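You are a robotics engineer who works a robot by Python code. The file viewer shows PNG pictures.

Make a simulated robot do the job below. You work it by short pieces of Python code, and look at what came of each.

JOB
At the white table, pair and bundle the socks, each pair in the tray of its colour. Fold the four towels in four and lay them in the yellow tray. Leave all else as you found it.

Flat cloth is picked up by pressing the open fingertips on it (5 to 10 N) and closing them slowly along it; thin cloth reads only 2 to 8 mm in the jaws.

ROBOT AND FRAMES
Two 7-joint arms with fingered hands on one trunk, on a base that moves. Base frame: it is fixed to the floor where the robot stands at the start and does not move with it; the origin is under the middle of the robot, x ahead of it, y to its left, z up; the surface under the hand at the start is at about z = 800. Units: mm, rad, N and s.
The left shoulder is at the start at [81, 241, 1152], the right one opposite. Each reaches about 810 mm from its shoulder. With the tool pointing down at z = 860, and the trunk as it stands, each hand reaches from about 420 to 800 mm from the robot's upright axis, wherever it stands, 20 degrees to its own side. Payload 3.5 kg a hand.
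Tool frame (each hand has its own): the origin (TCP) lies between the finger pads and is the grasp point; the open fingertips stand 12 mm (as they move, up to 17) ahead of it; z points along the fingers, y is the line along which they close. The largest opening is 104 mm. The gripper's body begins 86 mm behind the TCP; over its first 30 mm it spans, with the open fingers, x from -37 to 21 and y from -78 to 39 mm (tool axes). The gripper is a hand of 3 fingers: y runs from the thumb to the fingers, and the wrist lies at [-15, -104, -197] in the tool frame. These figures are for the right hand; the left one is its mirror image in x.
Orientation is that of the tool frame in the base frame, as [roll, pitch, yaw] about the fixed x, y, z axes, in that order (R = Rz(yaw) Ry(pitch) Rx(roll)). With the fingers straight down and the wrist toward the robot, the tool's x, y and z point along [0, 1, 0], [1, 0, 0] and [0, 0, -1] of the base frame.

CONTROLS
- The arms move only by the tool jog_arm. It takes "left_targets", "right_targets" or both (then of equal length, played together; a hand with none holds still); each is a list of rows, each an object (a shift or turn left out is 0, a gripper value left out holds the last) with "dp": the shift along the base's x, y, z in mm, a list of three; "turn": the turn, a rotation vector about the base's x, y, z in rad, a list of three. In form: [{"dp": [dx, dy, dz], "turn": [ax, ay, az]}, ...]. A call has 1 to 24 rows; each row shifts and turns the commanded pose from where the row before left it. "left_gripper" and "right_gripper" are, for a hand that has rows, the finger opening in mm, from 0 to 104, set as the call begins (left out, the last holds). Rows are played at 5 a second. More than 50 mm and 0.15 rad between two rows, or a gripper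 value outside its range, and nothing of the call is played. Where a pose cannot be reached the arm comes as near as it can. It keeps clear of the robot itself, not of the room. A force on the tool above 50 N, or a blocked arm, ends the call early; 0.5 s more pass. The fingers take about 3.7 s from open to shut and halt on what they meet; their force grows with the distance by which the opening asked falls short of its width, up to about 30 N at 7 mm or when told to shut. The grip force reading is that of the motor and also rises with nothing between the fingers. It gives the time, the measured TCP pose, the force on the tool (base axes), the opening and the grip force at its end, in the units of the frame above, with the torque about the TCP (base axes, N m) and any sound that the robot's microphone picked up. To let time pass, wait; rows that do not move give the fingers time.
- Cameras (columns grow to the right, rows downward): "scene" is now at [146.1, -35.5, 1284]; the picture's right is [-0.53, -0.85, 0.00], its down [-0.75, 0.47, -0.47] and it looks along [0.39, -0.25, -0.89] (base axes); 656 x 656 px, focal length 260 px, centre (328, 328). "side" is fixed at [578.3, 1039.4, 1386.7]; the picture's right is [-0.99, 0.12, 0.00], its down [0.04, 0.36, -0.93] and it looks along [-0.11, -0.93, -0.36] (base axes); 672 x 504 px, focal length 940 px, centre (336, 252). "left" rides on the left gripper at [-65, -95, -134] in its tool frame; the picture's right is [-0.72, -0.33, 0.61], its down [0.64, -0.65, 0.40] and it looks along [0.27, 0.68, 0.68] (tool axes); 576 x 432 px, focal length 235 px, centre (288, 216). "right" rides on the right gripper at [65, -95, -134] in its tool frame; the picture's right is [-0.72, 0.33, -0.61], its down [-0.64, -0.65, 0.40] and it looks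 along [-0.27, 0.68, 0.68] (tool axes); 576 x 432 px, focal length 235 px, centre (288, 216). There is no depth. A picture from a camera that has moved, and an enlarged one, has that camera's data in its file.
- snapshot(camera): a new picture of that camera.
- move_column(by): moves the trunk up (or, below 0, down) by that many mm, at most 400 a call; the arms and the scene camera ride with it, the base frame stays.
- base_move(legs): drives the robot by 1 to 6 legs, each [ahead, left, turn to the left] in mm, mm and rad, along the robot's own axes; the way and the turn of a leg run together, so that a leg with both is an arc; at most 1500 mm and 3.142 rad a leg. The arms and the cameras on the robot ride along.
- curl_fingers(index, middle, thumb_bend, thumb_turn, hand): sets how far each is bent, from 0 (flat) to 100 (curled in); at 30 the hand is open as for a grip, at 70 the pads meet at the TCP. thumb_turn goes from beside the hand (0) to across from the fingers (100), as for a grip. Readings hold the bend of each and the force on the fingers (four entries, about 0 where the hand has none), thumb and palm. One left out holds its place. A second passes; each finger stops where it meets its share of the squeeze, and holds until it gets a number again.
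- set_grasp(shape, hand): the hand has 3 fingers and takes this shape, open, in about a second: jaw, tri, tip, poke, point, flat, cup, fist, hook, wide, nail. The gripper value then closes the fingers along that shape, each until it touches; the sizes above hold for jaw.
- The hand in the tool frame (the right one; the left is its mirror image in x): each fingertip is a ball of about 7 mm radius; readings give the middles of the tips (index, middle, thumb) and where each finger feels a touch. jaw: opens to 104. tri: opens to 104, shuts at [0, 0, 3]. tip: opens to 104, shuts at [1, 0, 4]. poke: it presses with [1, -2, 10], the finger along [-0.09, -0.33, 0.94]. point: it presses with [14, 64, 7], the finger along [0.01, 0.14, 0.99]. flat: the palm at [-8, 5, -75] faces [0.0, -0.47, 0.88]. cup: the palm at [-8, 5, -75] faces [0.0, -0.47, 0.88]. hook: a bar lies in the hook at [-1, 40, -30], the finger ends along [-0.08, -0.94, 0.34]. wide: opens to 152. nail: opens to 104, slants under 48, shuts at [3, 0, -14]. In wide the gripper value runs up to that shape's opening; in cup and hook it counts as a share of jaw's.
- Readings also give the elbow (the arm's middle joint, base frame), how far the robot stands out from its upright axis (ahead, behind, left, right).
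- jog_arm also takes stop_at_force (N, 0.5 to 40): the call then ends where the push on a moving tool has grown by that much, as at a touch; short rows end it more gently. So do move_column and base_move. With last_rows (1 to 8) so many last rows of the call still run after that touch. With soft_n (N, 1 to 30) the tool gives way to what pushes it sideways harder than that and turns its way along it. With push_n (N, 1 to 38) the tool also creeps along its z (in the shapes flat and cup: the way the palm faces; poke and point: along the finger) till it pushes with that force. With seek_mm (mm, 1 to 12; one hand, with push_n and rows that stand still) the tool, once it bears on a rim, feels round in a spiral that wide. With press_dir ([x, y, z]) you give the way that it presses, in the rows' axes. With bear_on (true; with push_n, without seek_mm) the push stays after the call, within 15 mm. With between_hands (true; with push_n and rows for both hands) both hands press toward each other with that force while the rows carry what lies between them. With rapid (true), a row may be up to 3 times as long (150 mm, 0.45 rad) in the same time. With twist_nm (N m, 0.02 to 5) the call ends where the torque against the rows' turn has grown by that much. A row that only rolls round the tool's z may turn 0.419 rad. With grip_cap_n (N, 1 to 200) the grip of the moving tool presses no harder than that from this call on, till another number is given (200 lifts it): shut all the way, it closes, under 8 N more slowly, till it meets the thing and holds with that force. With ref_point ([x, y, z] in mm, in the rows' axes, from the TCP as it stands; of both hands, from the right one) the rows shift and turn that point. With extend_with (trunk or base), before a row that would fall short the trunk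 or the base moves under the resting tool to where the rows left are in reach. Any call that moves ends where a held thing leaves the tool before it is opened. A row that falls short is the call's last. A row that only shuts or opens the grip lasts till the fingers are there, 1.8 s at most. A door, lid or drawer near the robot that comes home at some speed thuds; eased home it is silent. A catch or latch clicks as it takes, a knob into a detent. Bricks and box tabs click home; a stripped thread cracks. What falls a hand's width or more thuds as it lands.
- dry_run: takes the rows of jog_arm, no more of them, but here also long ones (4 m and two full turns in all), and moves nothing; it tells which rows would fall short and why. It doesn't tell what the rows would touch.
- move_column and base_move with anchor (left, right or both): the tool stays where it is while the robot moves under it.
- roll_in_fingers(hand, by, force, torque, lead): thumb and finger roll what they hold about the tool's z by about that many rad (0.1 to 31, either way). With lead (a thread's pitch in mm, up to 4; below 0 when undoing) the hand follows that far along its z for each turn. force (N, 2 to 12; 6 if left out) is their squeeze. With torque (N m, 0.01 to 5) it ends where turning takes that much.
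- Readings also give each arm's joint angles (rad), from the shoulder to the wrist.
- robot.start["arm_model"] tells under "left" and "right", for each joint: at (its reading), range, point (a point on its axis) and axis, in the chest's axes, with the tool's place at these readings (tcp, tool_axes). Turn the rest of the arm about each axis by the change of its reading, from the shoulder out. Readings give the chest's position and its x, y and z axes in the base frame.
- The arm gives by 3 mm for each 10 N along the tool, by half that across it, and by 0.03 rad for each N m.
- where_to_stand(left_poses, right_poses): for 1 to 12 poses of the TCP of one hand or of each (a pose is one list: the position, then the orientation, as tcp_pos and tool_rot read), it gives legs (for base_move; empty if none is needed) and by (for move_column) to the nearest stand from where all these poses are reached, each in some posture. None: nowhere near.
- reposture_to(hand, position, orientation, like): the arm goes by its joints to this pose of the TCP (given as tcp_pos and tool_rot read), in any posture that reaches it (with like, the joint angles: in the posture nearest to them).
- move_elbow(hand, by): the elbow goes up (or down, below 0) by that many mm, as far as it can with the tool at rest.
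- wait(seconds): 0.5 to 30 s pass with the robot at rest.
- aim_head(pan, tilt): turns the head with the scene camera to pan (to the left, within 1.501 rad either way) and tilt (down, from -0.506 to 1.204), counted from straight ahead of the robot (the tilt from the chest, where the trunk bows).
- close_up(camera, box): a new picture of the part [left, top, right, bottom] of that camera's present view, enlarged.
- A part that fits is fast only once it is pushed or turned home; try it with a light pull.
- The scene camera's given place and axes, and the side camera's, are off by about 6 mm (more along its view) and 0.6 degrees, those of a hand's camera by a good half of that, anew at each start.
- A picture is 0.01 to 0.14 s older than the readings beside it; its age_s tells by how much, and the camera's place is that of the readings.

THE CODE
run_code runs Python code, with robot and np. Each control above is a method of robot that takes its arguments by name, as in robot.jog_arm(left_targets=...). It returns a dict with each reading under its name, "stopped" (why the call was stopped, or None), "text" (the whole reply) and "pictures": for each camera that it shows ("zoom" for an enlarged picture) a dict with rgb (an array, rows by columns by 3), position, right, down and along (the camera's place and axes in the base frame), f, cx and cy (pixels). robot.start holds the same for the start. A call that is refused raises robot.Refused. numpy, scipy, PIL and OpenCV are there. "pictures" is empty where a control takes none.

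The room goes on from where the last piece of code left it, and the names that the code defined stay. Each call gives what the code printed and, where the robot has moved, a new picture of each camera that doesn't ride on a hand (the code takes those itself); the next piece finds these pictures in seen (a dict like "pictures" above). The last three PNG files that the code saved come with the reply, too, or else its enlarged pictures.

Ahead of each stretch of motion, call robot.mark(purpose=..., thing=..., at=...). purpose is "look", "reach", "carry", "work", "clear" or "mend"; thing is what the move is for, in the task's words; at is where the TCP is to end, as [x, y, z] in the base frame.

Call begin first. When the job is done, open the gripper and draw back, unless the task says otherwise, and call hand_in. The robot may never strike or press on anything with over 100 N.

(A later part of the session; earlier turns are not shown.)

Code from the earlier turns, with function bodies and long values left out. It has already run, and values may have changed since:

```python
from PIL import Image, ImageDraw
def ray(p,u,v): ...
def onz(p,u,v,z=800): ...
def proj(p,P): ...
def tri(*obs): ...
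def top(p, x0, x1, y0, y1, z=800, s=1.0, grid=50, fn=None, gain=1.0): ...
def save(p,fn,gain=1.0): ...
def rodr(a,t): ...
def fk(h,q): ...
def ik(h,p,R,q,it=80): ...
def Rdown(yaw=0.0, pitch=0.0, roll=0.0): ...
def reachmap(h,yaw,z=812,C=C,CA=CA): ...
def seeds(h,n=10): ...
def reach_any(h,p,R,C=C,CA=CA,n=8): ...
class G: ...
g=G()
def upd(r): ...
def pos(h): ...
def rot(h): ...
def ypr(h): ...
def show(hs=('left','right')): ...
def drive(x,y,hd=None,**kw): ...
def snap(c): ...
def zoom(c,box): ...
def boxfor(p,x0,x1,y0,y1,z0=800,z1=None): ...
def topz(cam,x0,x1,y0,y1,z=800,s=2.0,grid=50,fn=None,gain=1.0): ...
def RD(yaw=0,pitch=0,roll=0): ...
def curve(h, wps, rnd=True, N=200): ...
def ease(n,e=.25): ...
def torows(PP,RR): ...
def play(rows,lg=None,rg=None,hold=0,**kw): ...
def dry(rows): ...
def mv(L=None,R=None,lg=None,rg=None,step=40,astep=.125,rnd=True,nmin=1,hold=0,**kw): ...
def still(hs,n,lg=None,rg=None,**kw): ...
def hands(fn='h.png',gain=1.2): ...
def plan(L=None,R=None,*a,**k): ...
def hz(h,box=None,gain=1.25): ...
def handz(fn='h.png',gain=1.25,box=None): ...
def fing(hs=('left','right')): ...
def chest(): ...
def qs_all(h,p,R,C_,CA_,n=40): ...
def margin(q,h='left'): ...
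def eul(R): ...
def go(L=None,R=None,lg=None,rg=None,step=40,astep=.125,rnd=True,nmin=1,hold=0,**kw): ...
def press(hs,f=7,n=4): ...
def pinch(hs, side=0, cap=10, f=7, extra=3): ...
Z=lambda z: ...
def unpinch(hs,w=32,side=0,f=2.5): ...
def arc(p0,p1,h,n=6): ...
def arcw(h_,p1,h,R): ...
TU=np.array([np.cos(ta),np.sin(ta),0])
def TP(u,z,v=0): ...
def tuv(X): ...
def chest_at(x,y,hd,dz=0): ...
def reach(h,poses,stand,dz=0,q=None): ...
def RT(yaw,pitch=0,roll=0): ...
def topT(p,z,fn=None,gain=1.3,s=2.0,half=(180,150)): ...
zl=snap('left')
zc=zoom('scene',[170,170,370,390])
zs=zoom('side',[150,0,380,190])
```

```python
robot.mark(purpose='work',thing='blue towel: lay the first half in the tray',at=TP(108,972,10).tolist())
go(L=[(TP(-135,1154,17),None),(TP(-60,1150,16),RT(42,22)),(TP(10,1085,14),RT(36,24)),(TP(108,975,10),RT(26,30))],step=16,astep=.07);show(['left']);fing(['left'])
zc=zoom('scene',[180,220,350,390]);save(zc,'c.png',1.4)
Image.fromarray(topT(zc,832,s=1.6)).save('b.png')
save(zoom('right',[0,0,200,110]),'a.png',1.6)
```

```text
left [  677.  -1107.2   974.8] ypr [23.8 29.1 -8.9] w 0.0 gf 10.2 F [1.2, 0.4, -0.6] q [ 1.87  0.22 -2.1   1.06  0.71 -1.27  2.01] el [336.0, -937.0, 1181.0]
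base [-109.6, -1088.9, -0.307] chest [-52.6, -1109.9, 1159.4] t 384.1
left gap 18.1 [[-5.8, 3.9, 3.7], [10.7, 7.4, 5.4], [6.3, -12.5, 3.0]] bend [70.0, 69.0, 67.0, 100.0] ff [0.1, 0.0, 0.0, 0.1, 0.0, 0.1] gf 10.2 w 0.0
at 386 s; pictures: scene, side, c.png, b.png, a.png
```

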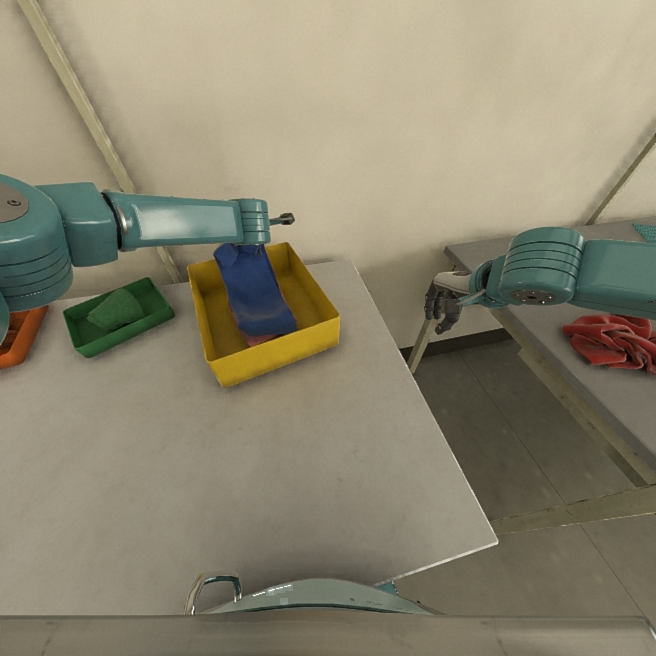

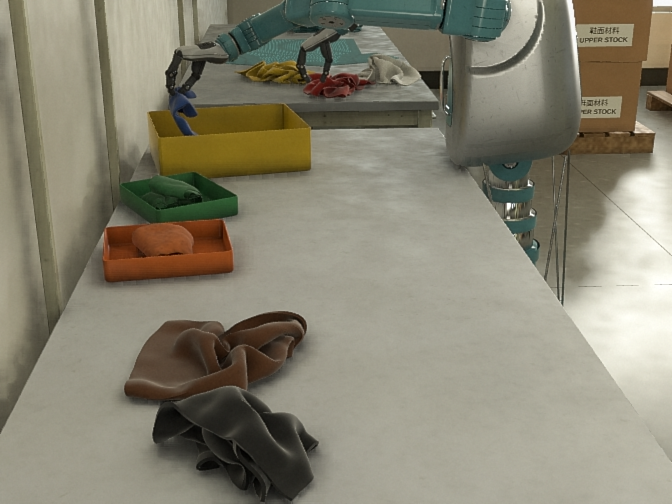

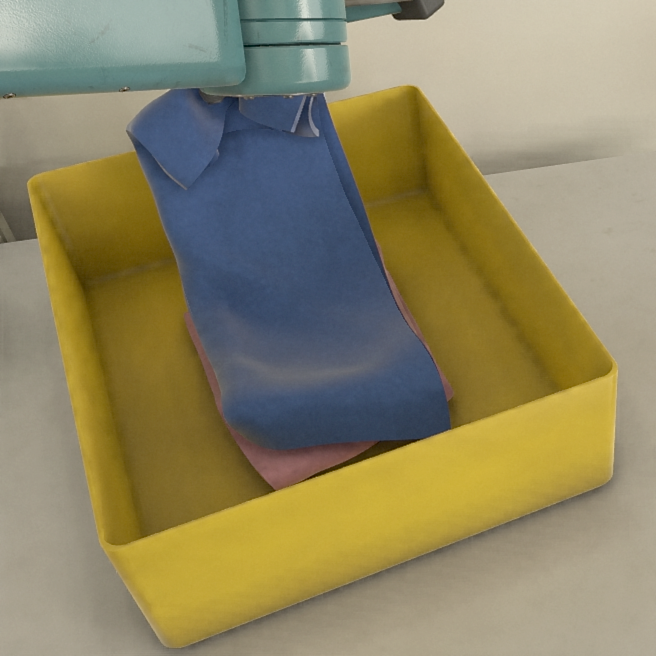

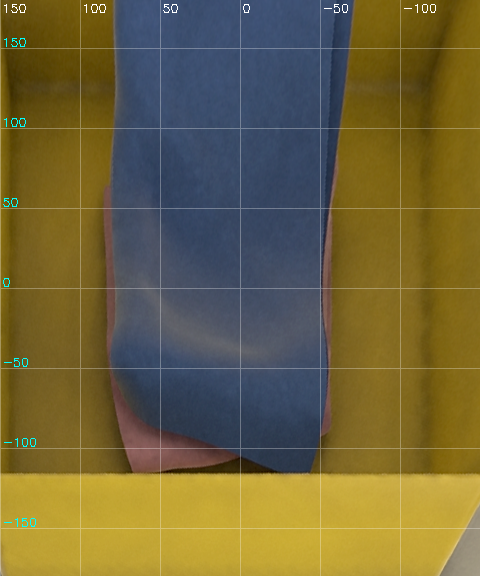

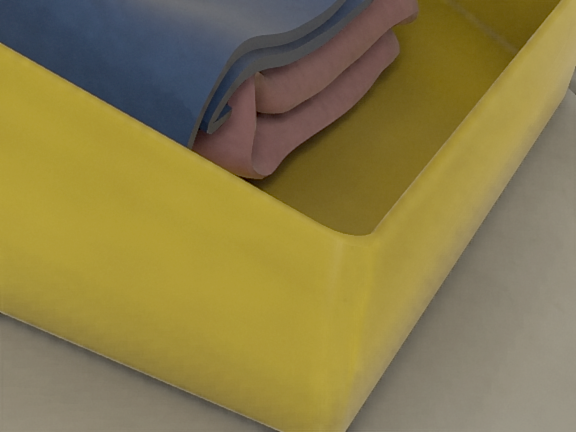

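```python
robot.mark(purpose='mend',thing='blue towel: unroll its lower corner',at=TP(112,1050,10).tolist())
go(L=[(TP(113,1045,10),RT(28,30))],step=12,astep=.07);show(['left']);fing(['left'])
zc=zoom('scene',[180,220,350,390]);save(zc,'c.png',1.4)
Image.fromarray(topT(zc,832,s=1.6)).save('b.png')
save(zoom('right',[0,0,160,80]),'a.png',1.6)
```

```text
left [  681.4 -1107.   1044.9] ypr [25.2 28.6 -9.3] w 0.0 gf 9.9 F [0.6, 0.3, -0.9] q [ 1.96  0.22 -2.01  1.03  0.78 -1.32  1.87] el [332.0, -934.0, 1211.0]
base [-109.6, -1088.9, -0.307] chest [-52.5, -1109.9, 1159.4] t 388.1
left gap 18.1 [[-5.8, 3.9, 3.7], [10.7, 7.4, 5.4], [6.3, -12.5, 3.0]] bend [70.0, 69.0, 67.0, 100.0] ff [0.1, 0.0, 0.0, 0.0, 0.0, 0.0] gf 9.9 w 0.0
at 389 s; pictures: scene, side, c.png, b.png, a.png
```

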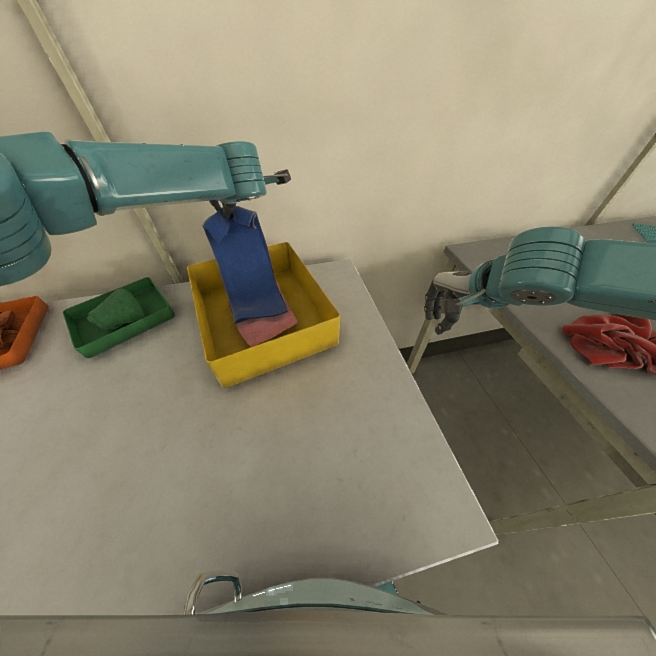

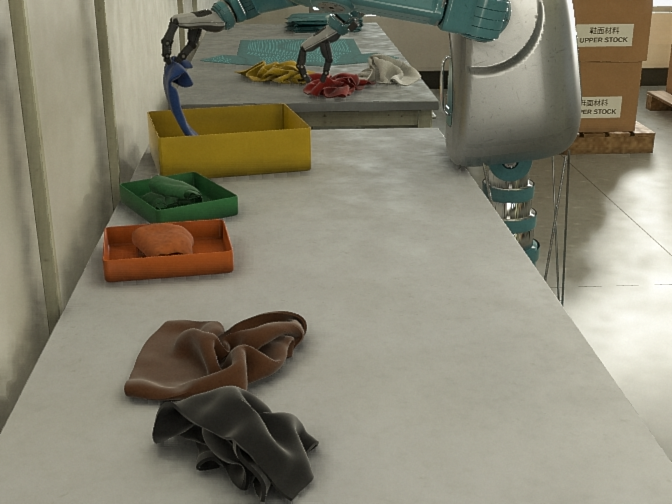

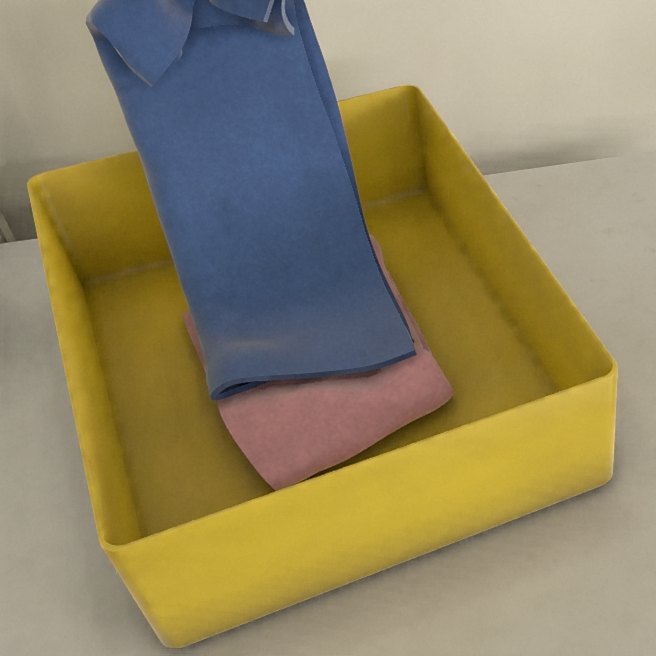

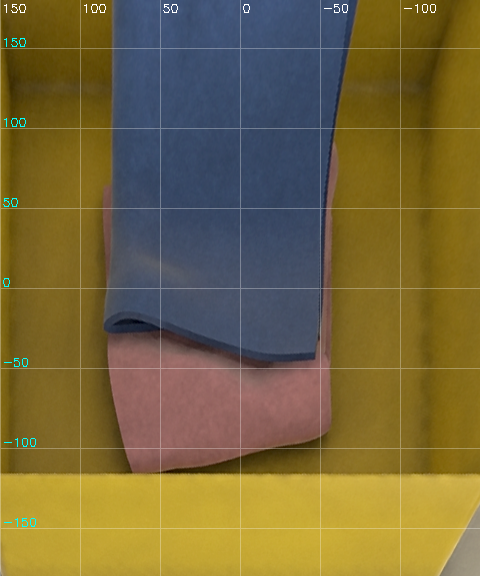

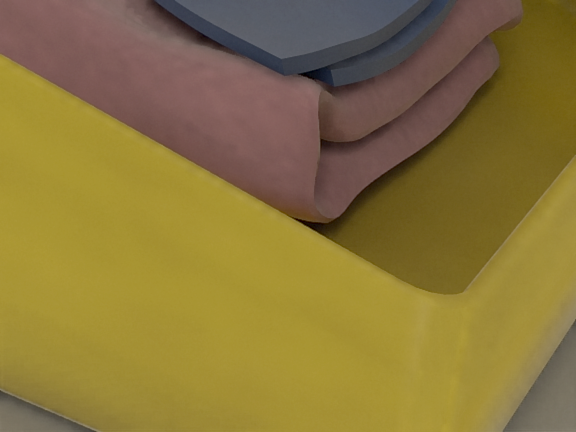

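```python
robot.mark(purpose='work',thing='blue towel: second fold',at=TP(18,900,10).tolist())
for pit in (-16,-12,-8,-4):
    rows=plan(L=[(TP(118,975,10),RT(24,30)),(TP(100,945,10),RT(24,24)),(TP(55,930,10),RT(24,6)),(TP(18,915,10),RT(22,pit))],step=14,astep=.08);t=dry(rows)
    if 'short' not in t: break
print(pit,t[:200])
if 'short' not in t: play(rows)
show(['left']);fing(['left'])
zc=zoom('scene',[200,250,320,360]);save(zc,'c.png',1.5)
zl=snap('left');save(zl,'a.png',1.5)
save(zoom('side',[150,80,290,160]),'b.png',1.3)
```

```text
-16 every row is in reach
left fingertips at the last pose, as now bent (base frame): [[592.0, -1124.0, 910.0], [588.0, -1108.0, 909.0], [572.0, -1120.0, 916.0]]
left [  587.9 -1120.2   915.2] ypr [ 21.8 -15.7   3.7] w 0.0 gf 10.2 F [0.0, 0.6, 0.2] q [ 1.77  0.17 -1.78  0.7   1.37 -1.4   1.24] el [334.0, -954.0, 1159.0]
base [-109.6, -1088.9, -0.307] chest [-52.2, -1110.0, 1158.3] t 393.4
left gap 18.6 [[-5.3, 2.3, 3.5], [10.9, 5.3, 3.8], [6.2, -14.8, 3.7]] bend [71.0, 70.0, 68.0, 100.0] ff [0.0, 0.0, 0.1, 0.0, 0.1, 0.0] gf 10.2 w 0.0
at 394 s; pictures: scene, side, c.png, a.png, b.png
```

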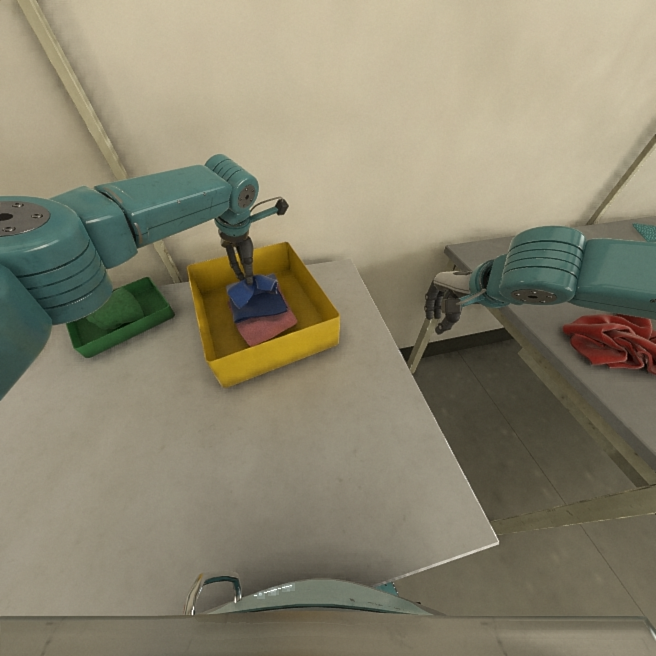

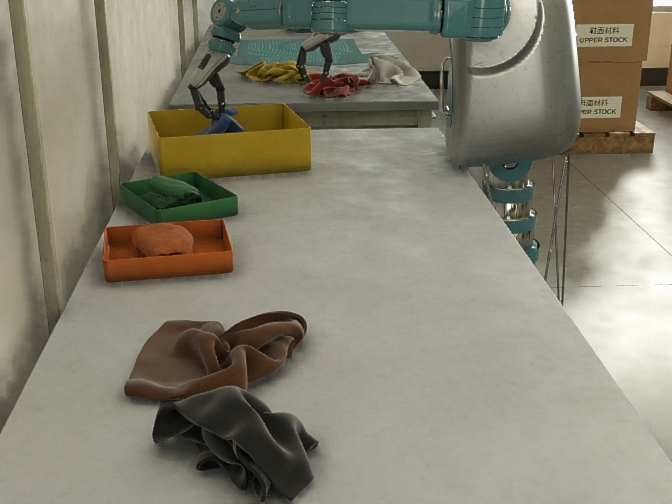

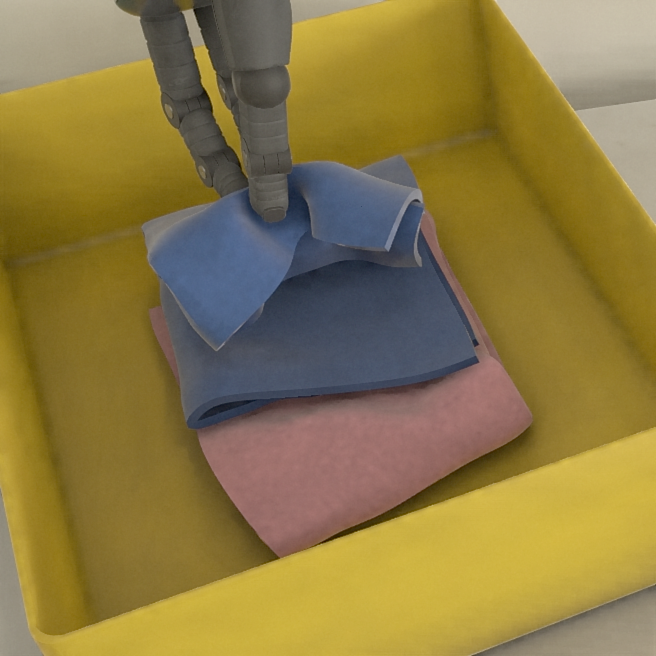

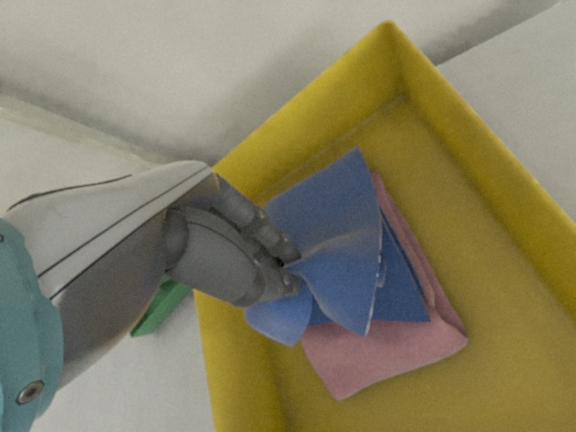

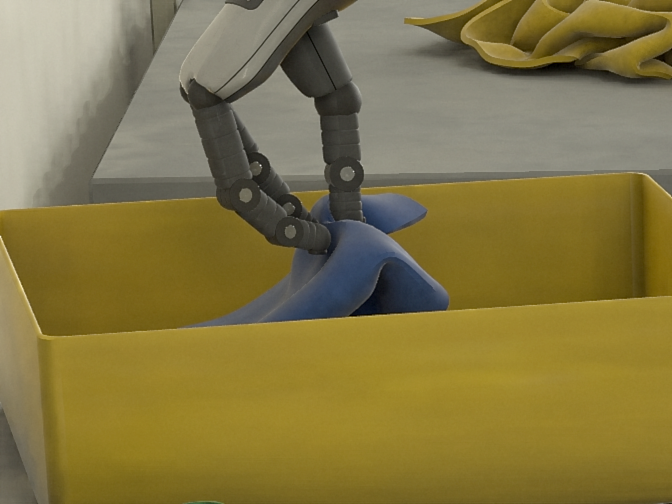

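```python
for nm,a,b in (('left flap',(219,349),(292,346)),('right flap',(387,251),(365,335)),('low right',(478,362),(430,321)),('fold right',(402,156),(358,147))):
    X,e=tri((zc,*a),(zl,*b));print(nm,tuv(X),e)
print('low left',tuv(onz(zc,190,427,828)),'fold left',tuv(onz(zc,143,225,840)),tuv(pos('left')))
```

```text
left flap [-38.  60. 881.] [1.9, 1.9]
right flap [-41. -16. 909.] [0.9, 0.9]
low right [-52. -45. 842.] [1.3, 1.3]
fold right [116. -61. 839.] [0.3, 0.3]
low left [-21.  85. 828.] fold left [116.  75. 840.] [ 19.  10. 915.]
at 394 s; pictures: none, as the robot has not moved
```

```python
go(L=[(TP(21,900,11),RT(13,-16)),(TP(28,883,12),RT(12,-15))],step=8,astep=.06);show(['left'])
zc=zoom('scene',[200,250,320,360]);save(zc,'b.png',1.5)
robot.mark(purpose='clear',thing='blue towel',at=TP(0,960,30).tolist())
play(plan(L=[(TP(10,890,12),RT(12,-12))],step=5,nmin=8),lg=44)
go(L=[(TP(5,920,12),RT(12,-6)),(TP(-40,980,50),RT(5,0))],step=20);show(['left'])
zc=zoom('scene',[200,250,320,360]);save(zc,'c.png',1.5)
zl=snap('left');save(zl,'a.png',1.5)
```

```text
left [  596.  -1117.    882.4] ypr [ 12.2 -15.    1.1] w 0.0 gf 9.9 F [-0.3, 0.1, 0.8] q [ 1.73  0.24 -1.81  0.77  1.38 -1.23  1.13] el [338.0, -934.0, 1144.0]
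base [-109.6, -1088.9, -0.307] chest [-52.2, -1110.0, 1158.2] t 395.3
left [  523.3 -1088.9   980. ] ypr [4.8 0.3 0.1] w 43.9 gf 0.1 F [0.2, 0.4, 0.2] q [ 2.01  0.61 -1.87  1.7   1.11 -1.35  1.56] el [328.0, -821.0, 1217.0]
base [-109.6, -1088.9, -0.307] chest [-52.2, -1110.1, 1158.4] t 399.2
at 399 s; pictures: scene, side, b.png, c.png, a.png
```

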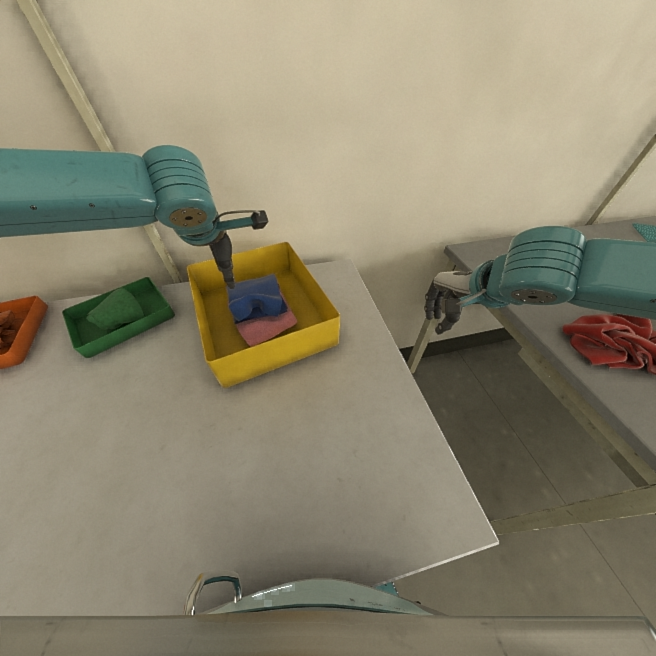

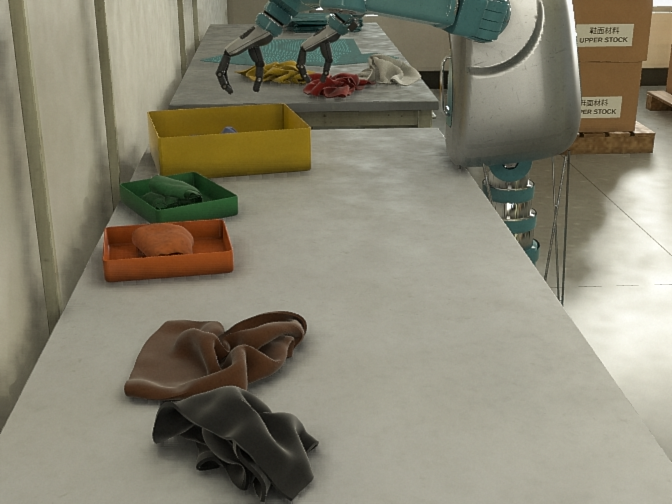

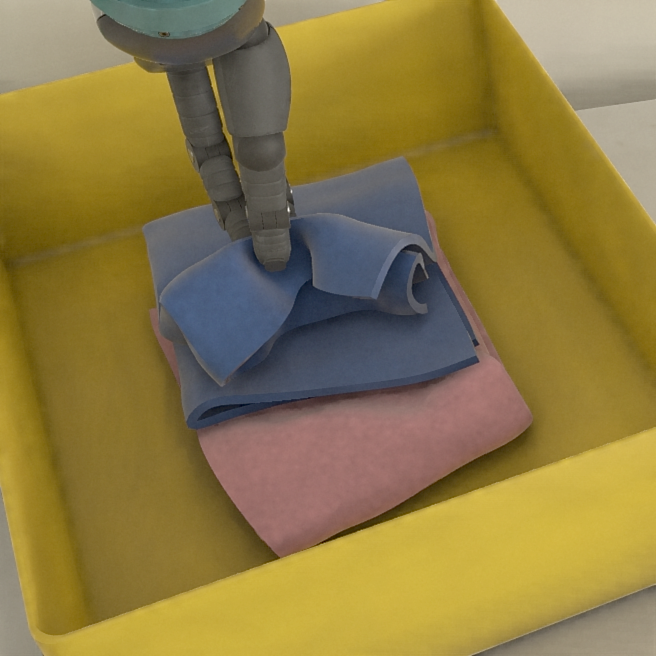

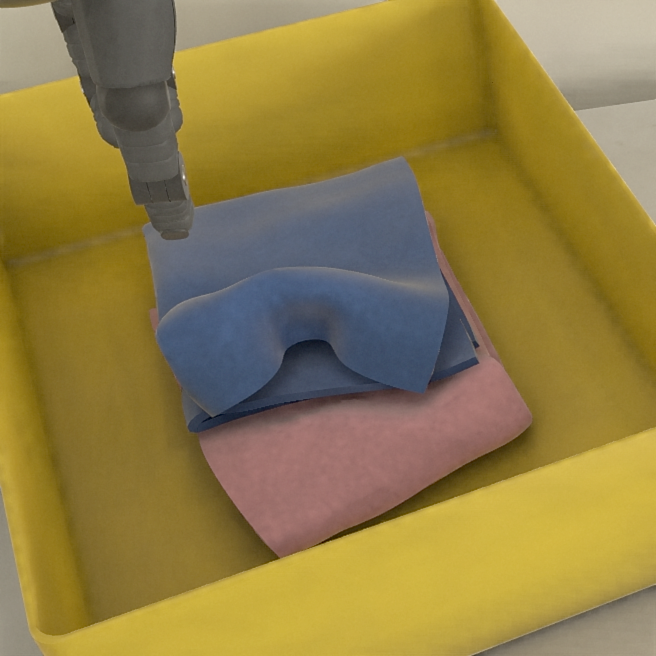

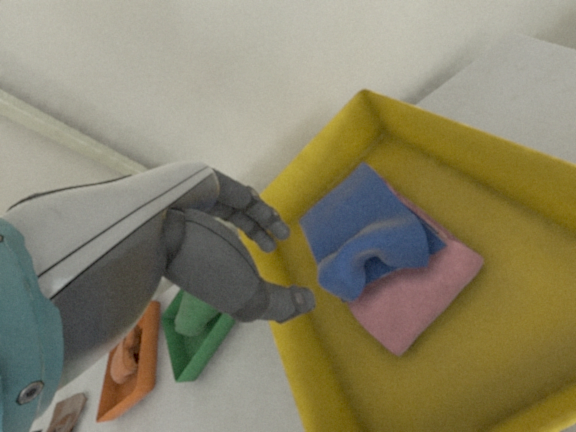

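```python
zc=zoom('scene',[222,268,302,335]);save(zc,'c.png',1.8)
zl=zoom('left',[290,160,480,320]);save(zl,'a.png',1.8)
zr=zoom('right',[0,0,160,80]);save(zr,'b.png',1.8)
```

```text
at 399 s; pictures: c.png, a.png, b.png
```

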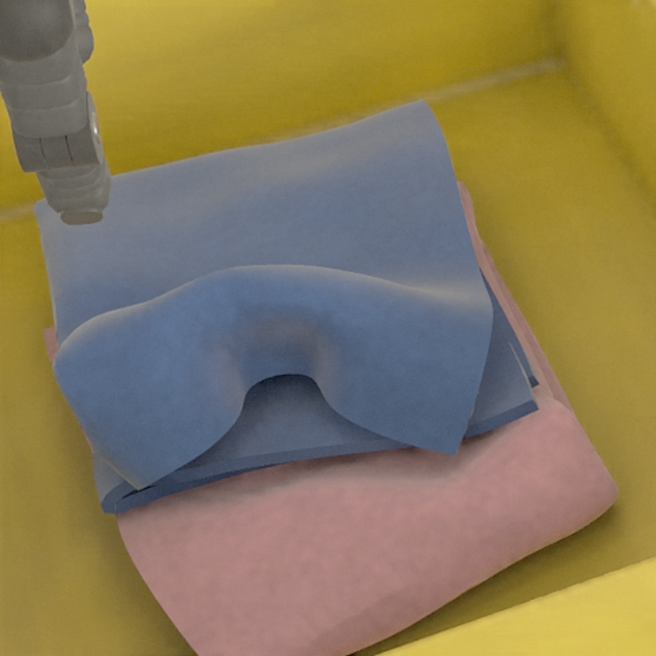

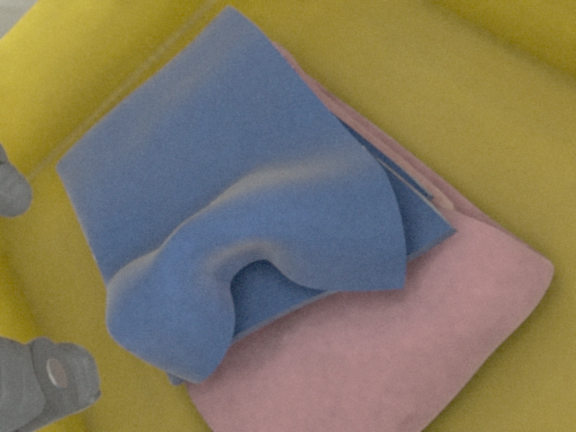

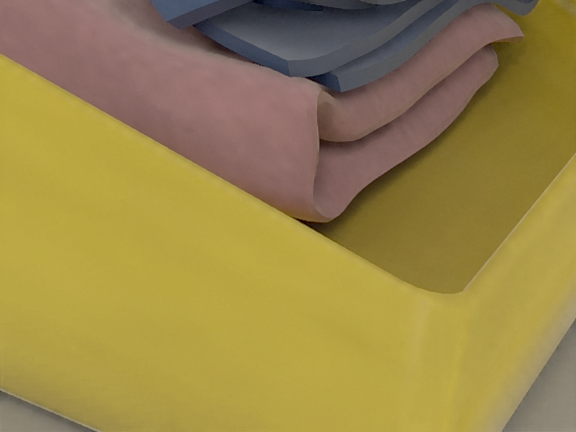

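```python
for nm,a,b in (('notch',(283,375),(256,260)),('notchL',(245,395),(231,290)),('notchR',(315,378),(275,265)),('right flap',(458,455),(404,290)),('left flap',(140,489),(198,384)),('low right',(538,408),(457,231)),('fold right',(425,100),(231,7)),('fold left',(34,206),(57,165)),('low left',(103,512),(172,384)),('right side hump',(492,305),(362,148))):
    X,e=tri((zc,*a),(zl,*b));print(nm,tuv(X),e)
zs=zoom('side',[200,110,260,150]);save(zs,'a.png',1.4)
```

```text
notch [-11.  20. 846.] [3.2, 3.2]
notchL [-16.  34. 848.] [1.3, 1.3]
notchR [-21.  13. 851.] [1.7, 1.7]
right flap [-54. -18. 835.] [0.6, 0.6]
left flap [-36.  72. 844.] [1.8, 1.8]
low right [-50. -46. 840.] [1.2, 1.2]
fold right [113. -62. 840.] [0.4, 0.4]
fold left [129.  75. 829.] [0.7, 0.7]
low left [-24.  86. 828.] [0.4, 0.4]
right side hump [ -1. -48. 841.] [0.6, 0.6]
at 399 s; pictures: a.png
```

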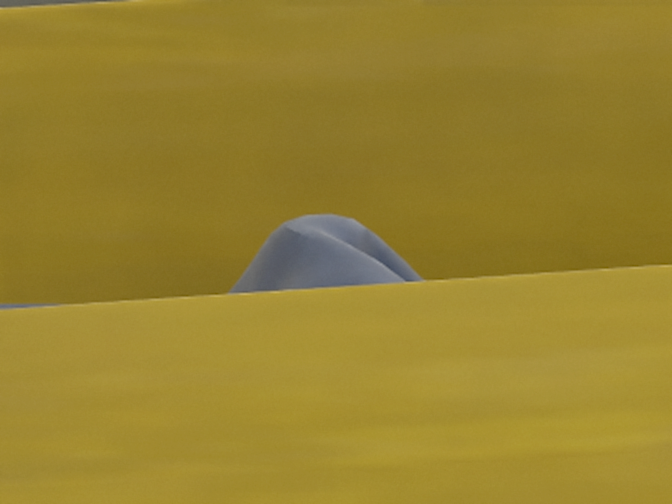

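```python
p=snap('left'); save(p,'a.png')
p2=snap('scene'); save(p2,'b.png')
```

```text
at 399 s; pictures: a.png, b.png
```

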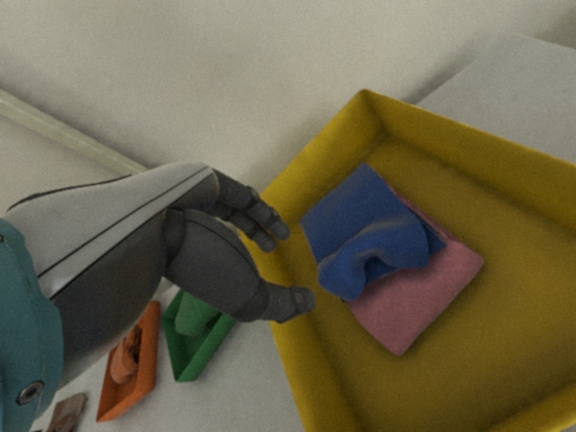

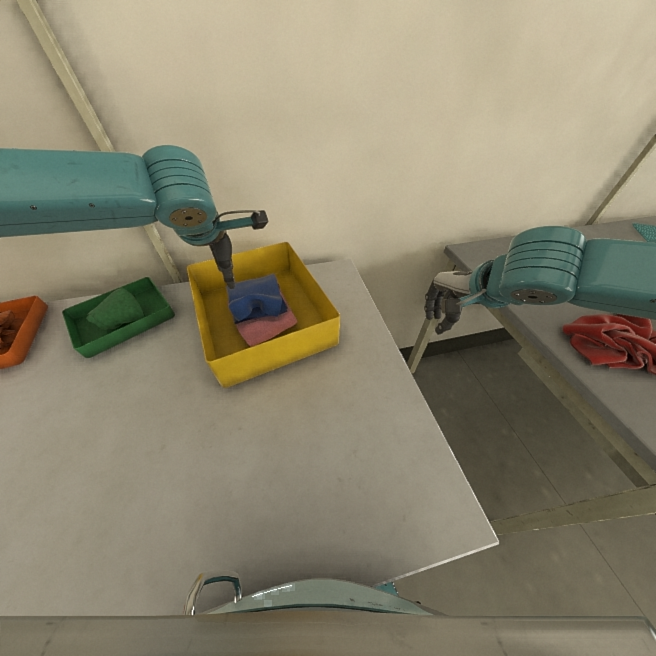

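```python
zl=zoom('left',[285,150,495,360]); save(zl,'a.png',1.6)
zs=zoom('scene',[210,255,320,365]); save(zs,'b.png',1.5)
topT(zl,840,'c.png',1.6,s=2.5)
show()
```

```text
left [  523.3 -1088.9   980. ] ypr [4.8 0.3 0.1] w 43.9 gf 0.1 F [0.2, 0.4, 0.2] q [ 2.01  0.61 -1.87  1.7   1.11 -1.35  1.56] el [328.0, -821.0, 1217.0]
right [  320.3 -1454.8   930.7] ypr [-12.1   0.1   0.1] w 20.9 gf 0.0 F [0.3, 0.5, 0.2] q [ 1.81  0.99 -1.75  2.11  0.94 -1.15  1.19] el [3.0, -1628.0, 1162.0]
base [-109.6, -1088.9, -0.307] chest [-52.2, -1110.1, 1158.4] t 399.2
at 399 s; pictures: a.png, b.png, c.png
```

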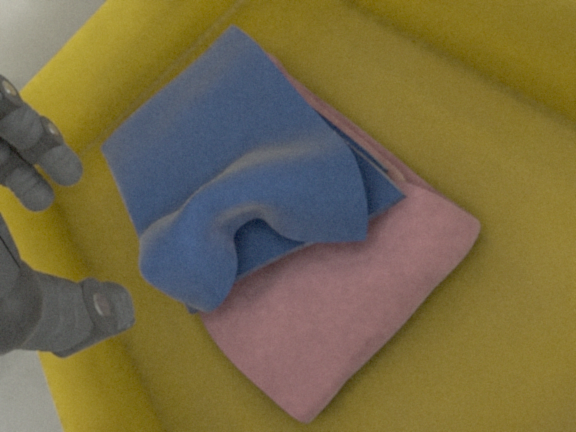

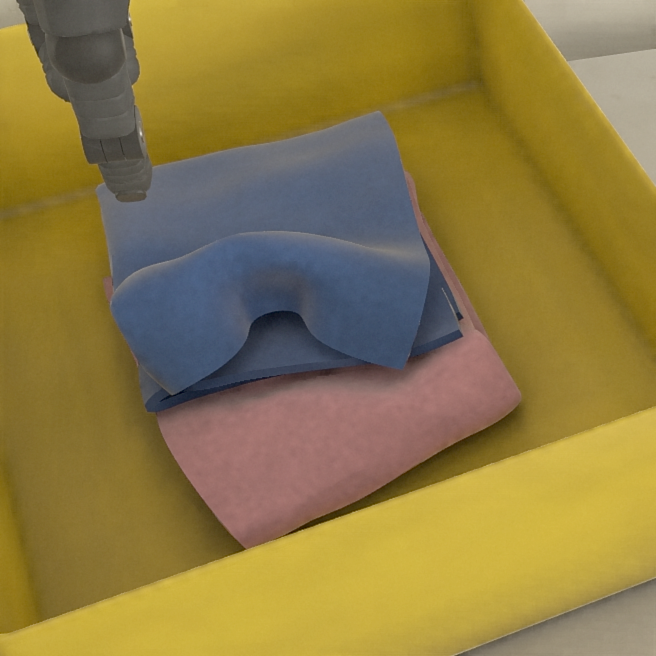

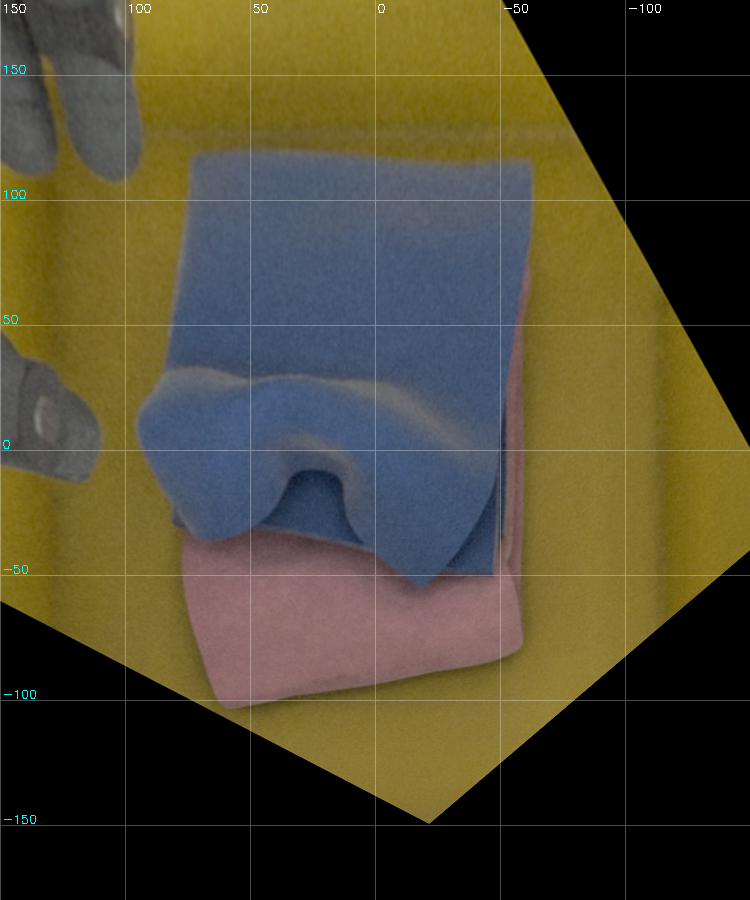

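```python
t=TP(-45,885,22)
robot.mark(purpose='mend',thing='blue towel',at=t.tolist())
go(L=[(t,RT(8,20))],lg=80)
r=upd(robot.curl_fingers(hand='left',index=25,middle=25,thumb_bend=82))
show(['left']);fing(['left'])
def tipsW(h): return [pos(h)+rot(h)@np.array(t) for t in g.r[h+'_fingertips']]
print([tuv(x) for x in tipsW('left')])
zl=zoom('left',[170,150,450,360]); save(zl,'a.png',1.7)
zs=zoom('scene',[200,235,330,365]); save(zs,'b.png',1.5)
print(tuv(zl['position']))
```

```text
left [  523.  -1118.1   884.8] ypr [ 8.3 19.7  0.1] w 51.8 gf 0.0 F [0.4, 0.6, -0.5] q [ 1.82  0.41 -2.07  1.74  0.59 -1.46  2.07] el [341.0, -878.0, 1163.0]
base [-109.6, -1088.9, -0.307] chest [-52.2, -1110.0, 1158.3] t 401.7
left gap 69.1 [[-6.2, 56.2, 2.5], [11.5, 62.2, 2.9], [-4.3, -9.9, 2.1]] bend [33.0, 28.0, 66.0, 99.0] ff [0.0, 0.0, 0.0, 0.0, 0.1, 0.0] gf 0.0 w 51.8
[array([  8.,  15., 901.]), array([ 14.,  33., 903.]), array([-54.,  17., 879.])]
[-181.  -43.  980.]
at 402 s; pictures: scene, side, a.png, b.png
```

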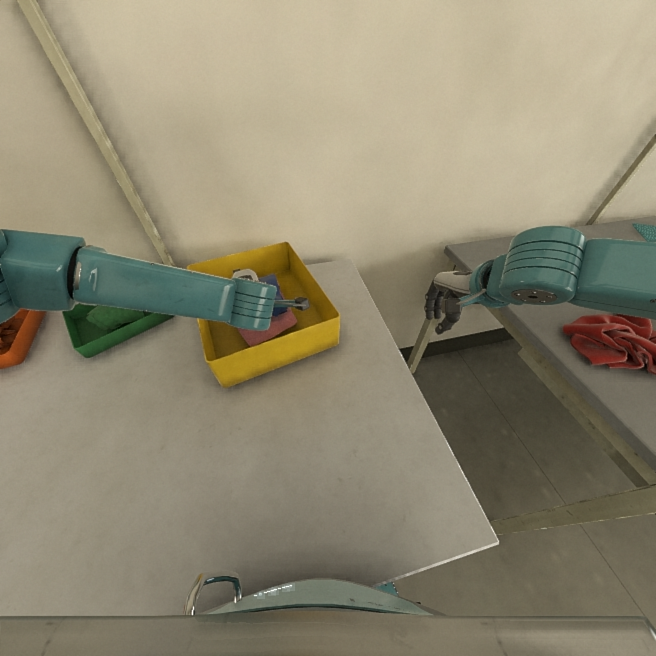

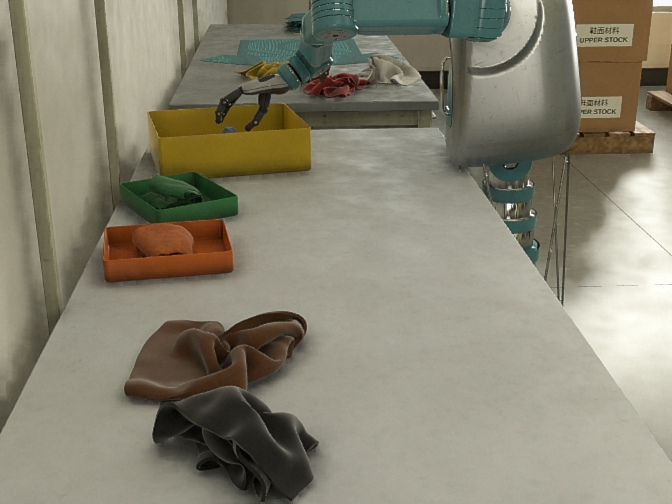

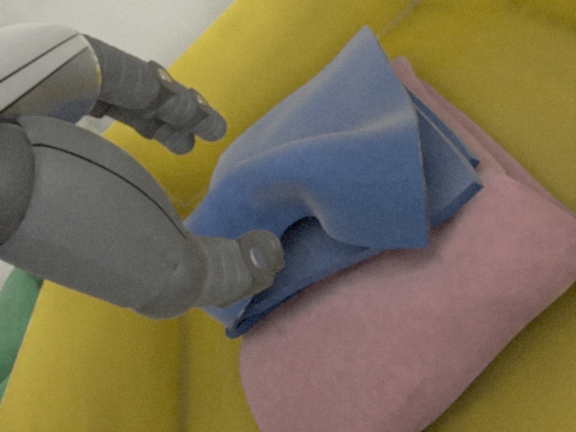

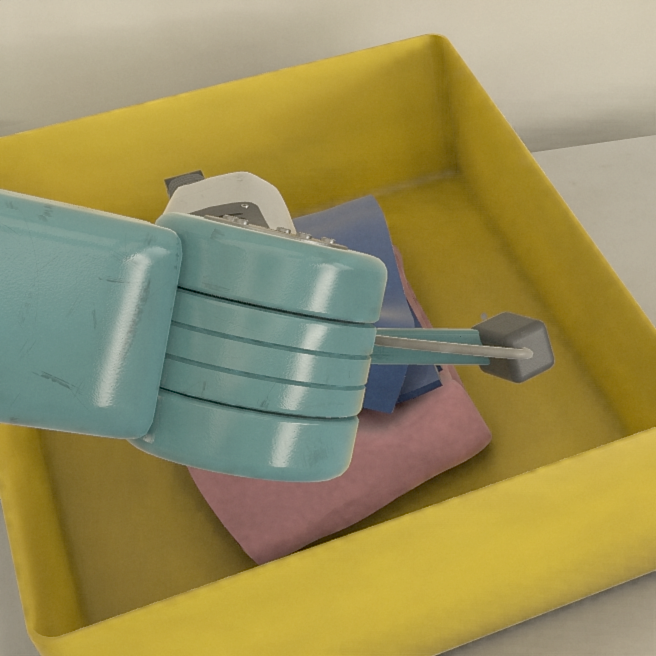

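```python
r=robot.snapshot(camera='left'); print([k for k in r.keys()][:40])
try:
    upd(r); fing(['left']); print([tuv(x) for x in tipsW('left')])
except Exception as e: print(e)
z2=zoom('left',[260,215,420,335]); save(z2,'a.png',2.0)
zd=zoom('side',[195,60,315,150]); save(zd,'b.png',1.2)
for q in [TP(-13,848,22),TP(-13,835,22),TP(-35,835,22)]: print(proj(z2,q)[0])
```

```text
['stopped', 'text', 'taken', 'pictures']
'left_fingertips'
[206.15297789 162.22087469]
[237.63701565 188.03593436]
[259.77514685 248.97273969]
at 402 s; pictures: a.png, b.png
```

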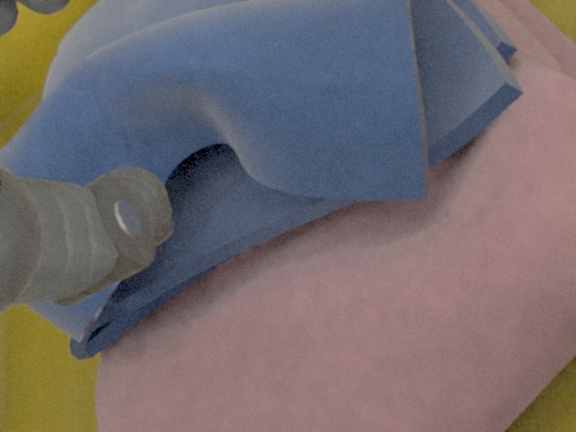

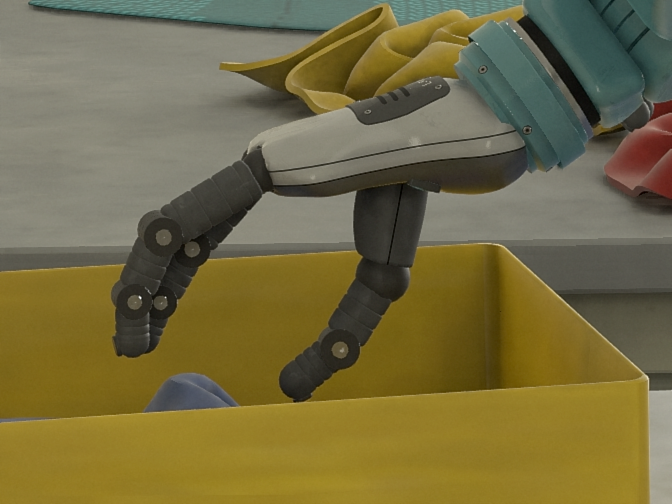

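```python
upd(robot.wait(seconds=0.5)); fing(['left']); th=tipsW('left')[2]; print(tuv(th))
off=pos('left')-th
W=[TP(-44,858,21)+off,TP(-30,845,22)+off,TP(-8,843,22)+off]
robot.mark(purpose='mend',thing='blue towel',at=W[-1].tolist())
r=go(L=[(w,None) for w in W],step=12,stop_at_force=5); print(r['stopped'])
show(['left']);fing(['left']);print([tuv(x) for x in tipsW('left')])
z2=zoom('left',[200,130,440,310]); save(z2,'a.png',1.9)
```

```text
left gap 56.8 [[-5.8, 59.0, 1.6], [10.0, 67.2, 3.2], [-7.3, 6.3, -2.4]] bend [29.0, 25.0, 77.0, 99.0] ff [0.0, 0.1, 0.0, 0.0, 0.0, 0.1] gf 0.0 w 38.9
[-40.  14. 889.]
None
left [  554.4 -1105.9   838.2] ypr [ 8.3 19.7  0.1] w 39.1 gf 0.0 F [0.1, 0.2, 0.1] q [ 1.72  0.4  -2.11  1.58  0.51 -1.33  2.06] el [341.0, -880.0, 1134.0]
base [-109.6, -1088.9, -0.307] chest [-52.1, -1110.1, 1157.6] t 405.6
left gap 55.7 [[-7.3, 64.7, -0.2], [10.0, 67.2, 3.2], [-7.8, 10.3, -5.0]] bend [26.0, 25.0, 84.0, 100.0] ff [0.0, 0.0, 0.0, 0.1, 0.0, 0.0] gf 0.0 w 39.1
[array([ 48.,  22., 860.]), array([ 52.,  39., 858.]), array([ -4.,  21., 846.])]
at 406 s; pictures: scene, side, a.png
```

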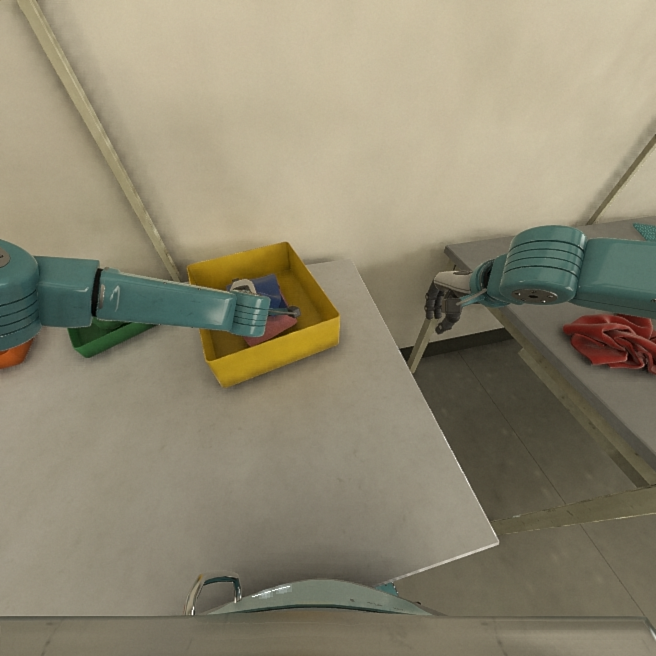

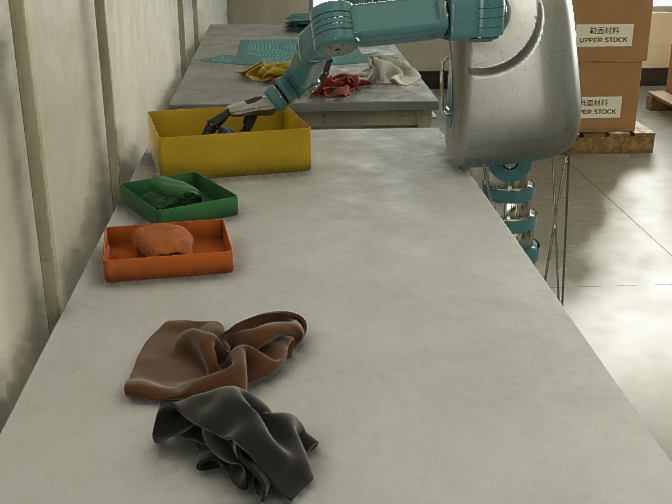

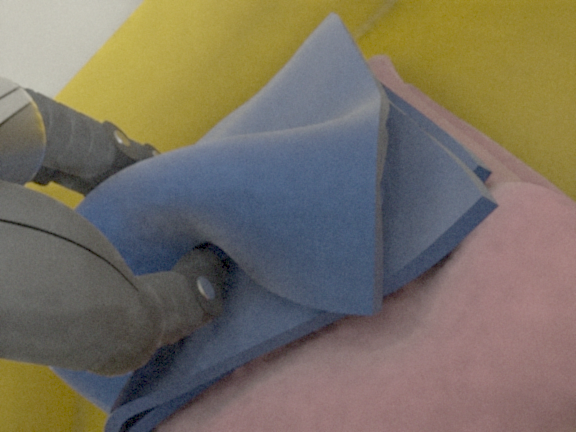

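```python
p0=pos('left')
W=[p0+TU*7+[0,0,3],p0+TU*9+[0,0,12],p0+TU*5+[0,0,24]]
robot.mark(purpose='mend',thing='blue towel',at=W[-1].tolist())
r=go(L=[(w,None) for w in W],step=8)
show(['left']);print([tuv(x) for x in tipsW('left')])
z2=zoom('left',[200,140,460,335]); save(z2,'a.png',1.9)
zd=zoom('side',[185,70,305,160]); save(zd,'b.png',1.2)
```

```text
STOPPED: stopped in row 4 (left hand): the held thing left the tool; the commanded pose is now the measured one
left [  562.1 -1104.7   853.3] ypr [ 8.3 19.7  0.1] w 43.2 gf 0.1 F [0.5, 0.7, -0.6] q [ 1.74  0.42 -2.09  1.58  0.53 -1.32  2.03] el [341.0, -876.0, 1141.0]
base [-109.6, -1088.9, -0.307] chest [-52.1, -1110.0, 1157.6] t 406.5
[array([ 56.,  22., 875.]), array([ 60.,  39., 873.]), array([  1.,  34., 860.])]
at 407 s; pictures: scene, side, a.png, b.png
```

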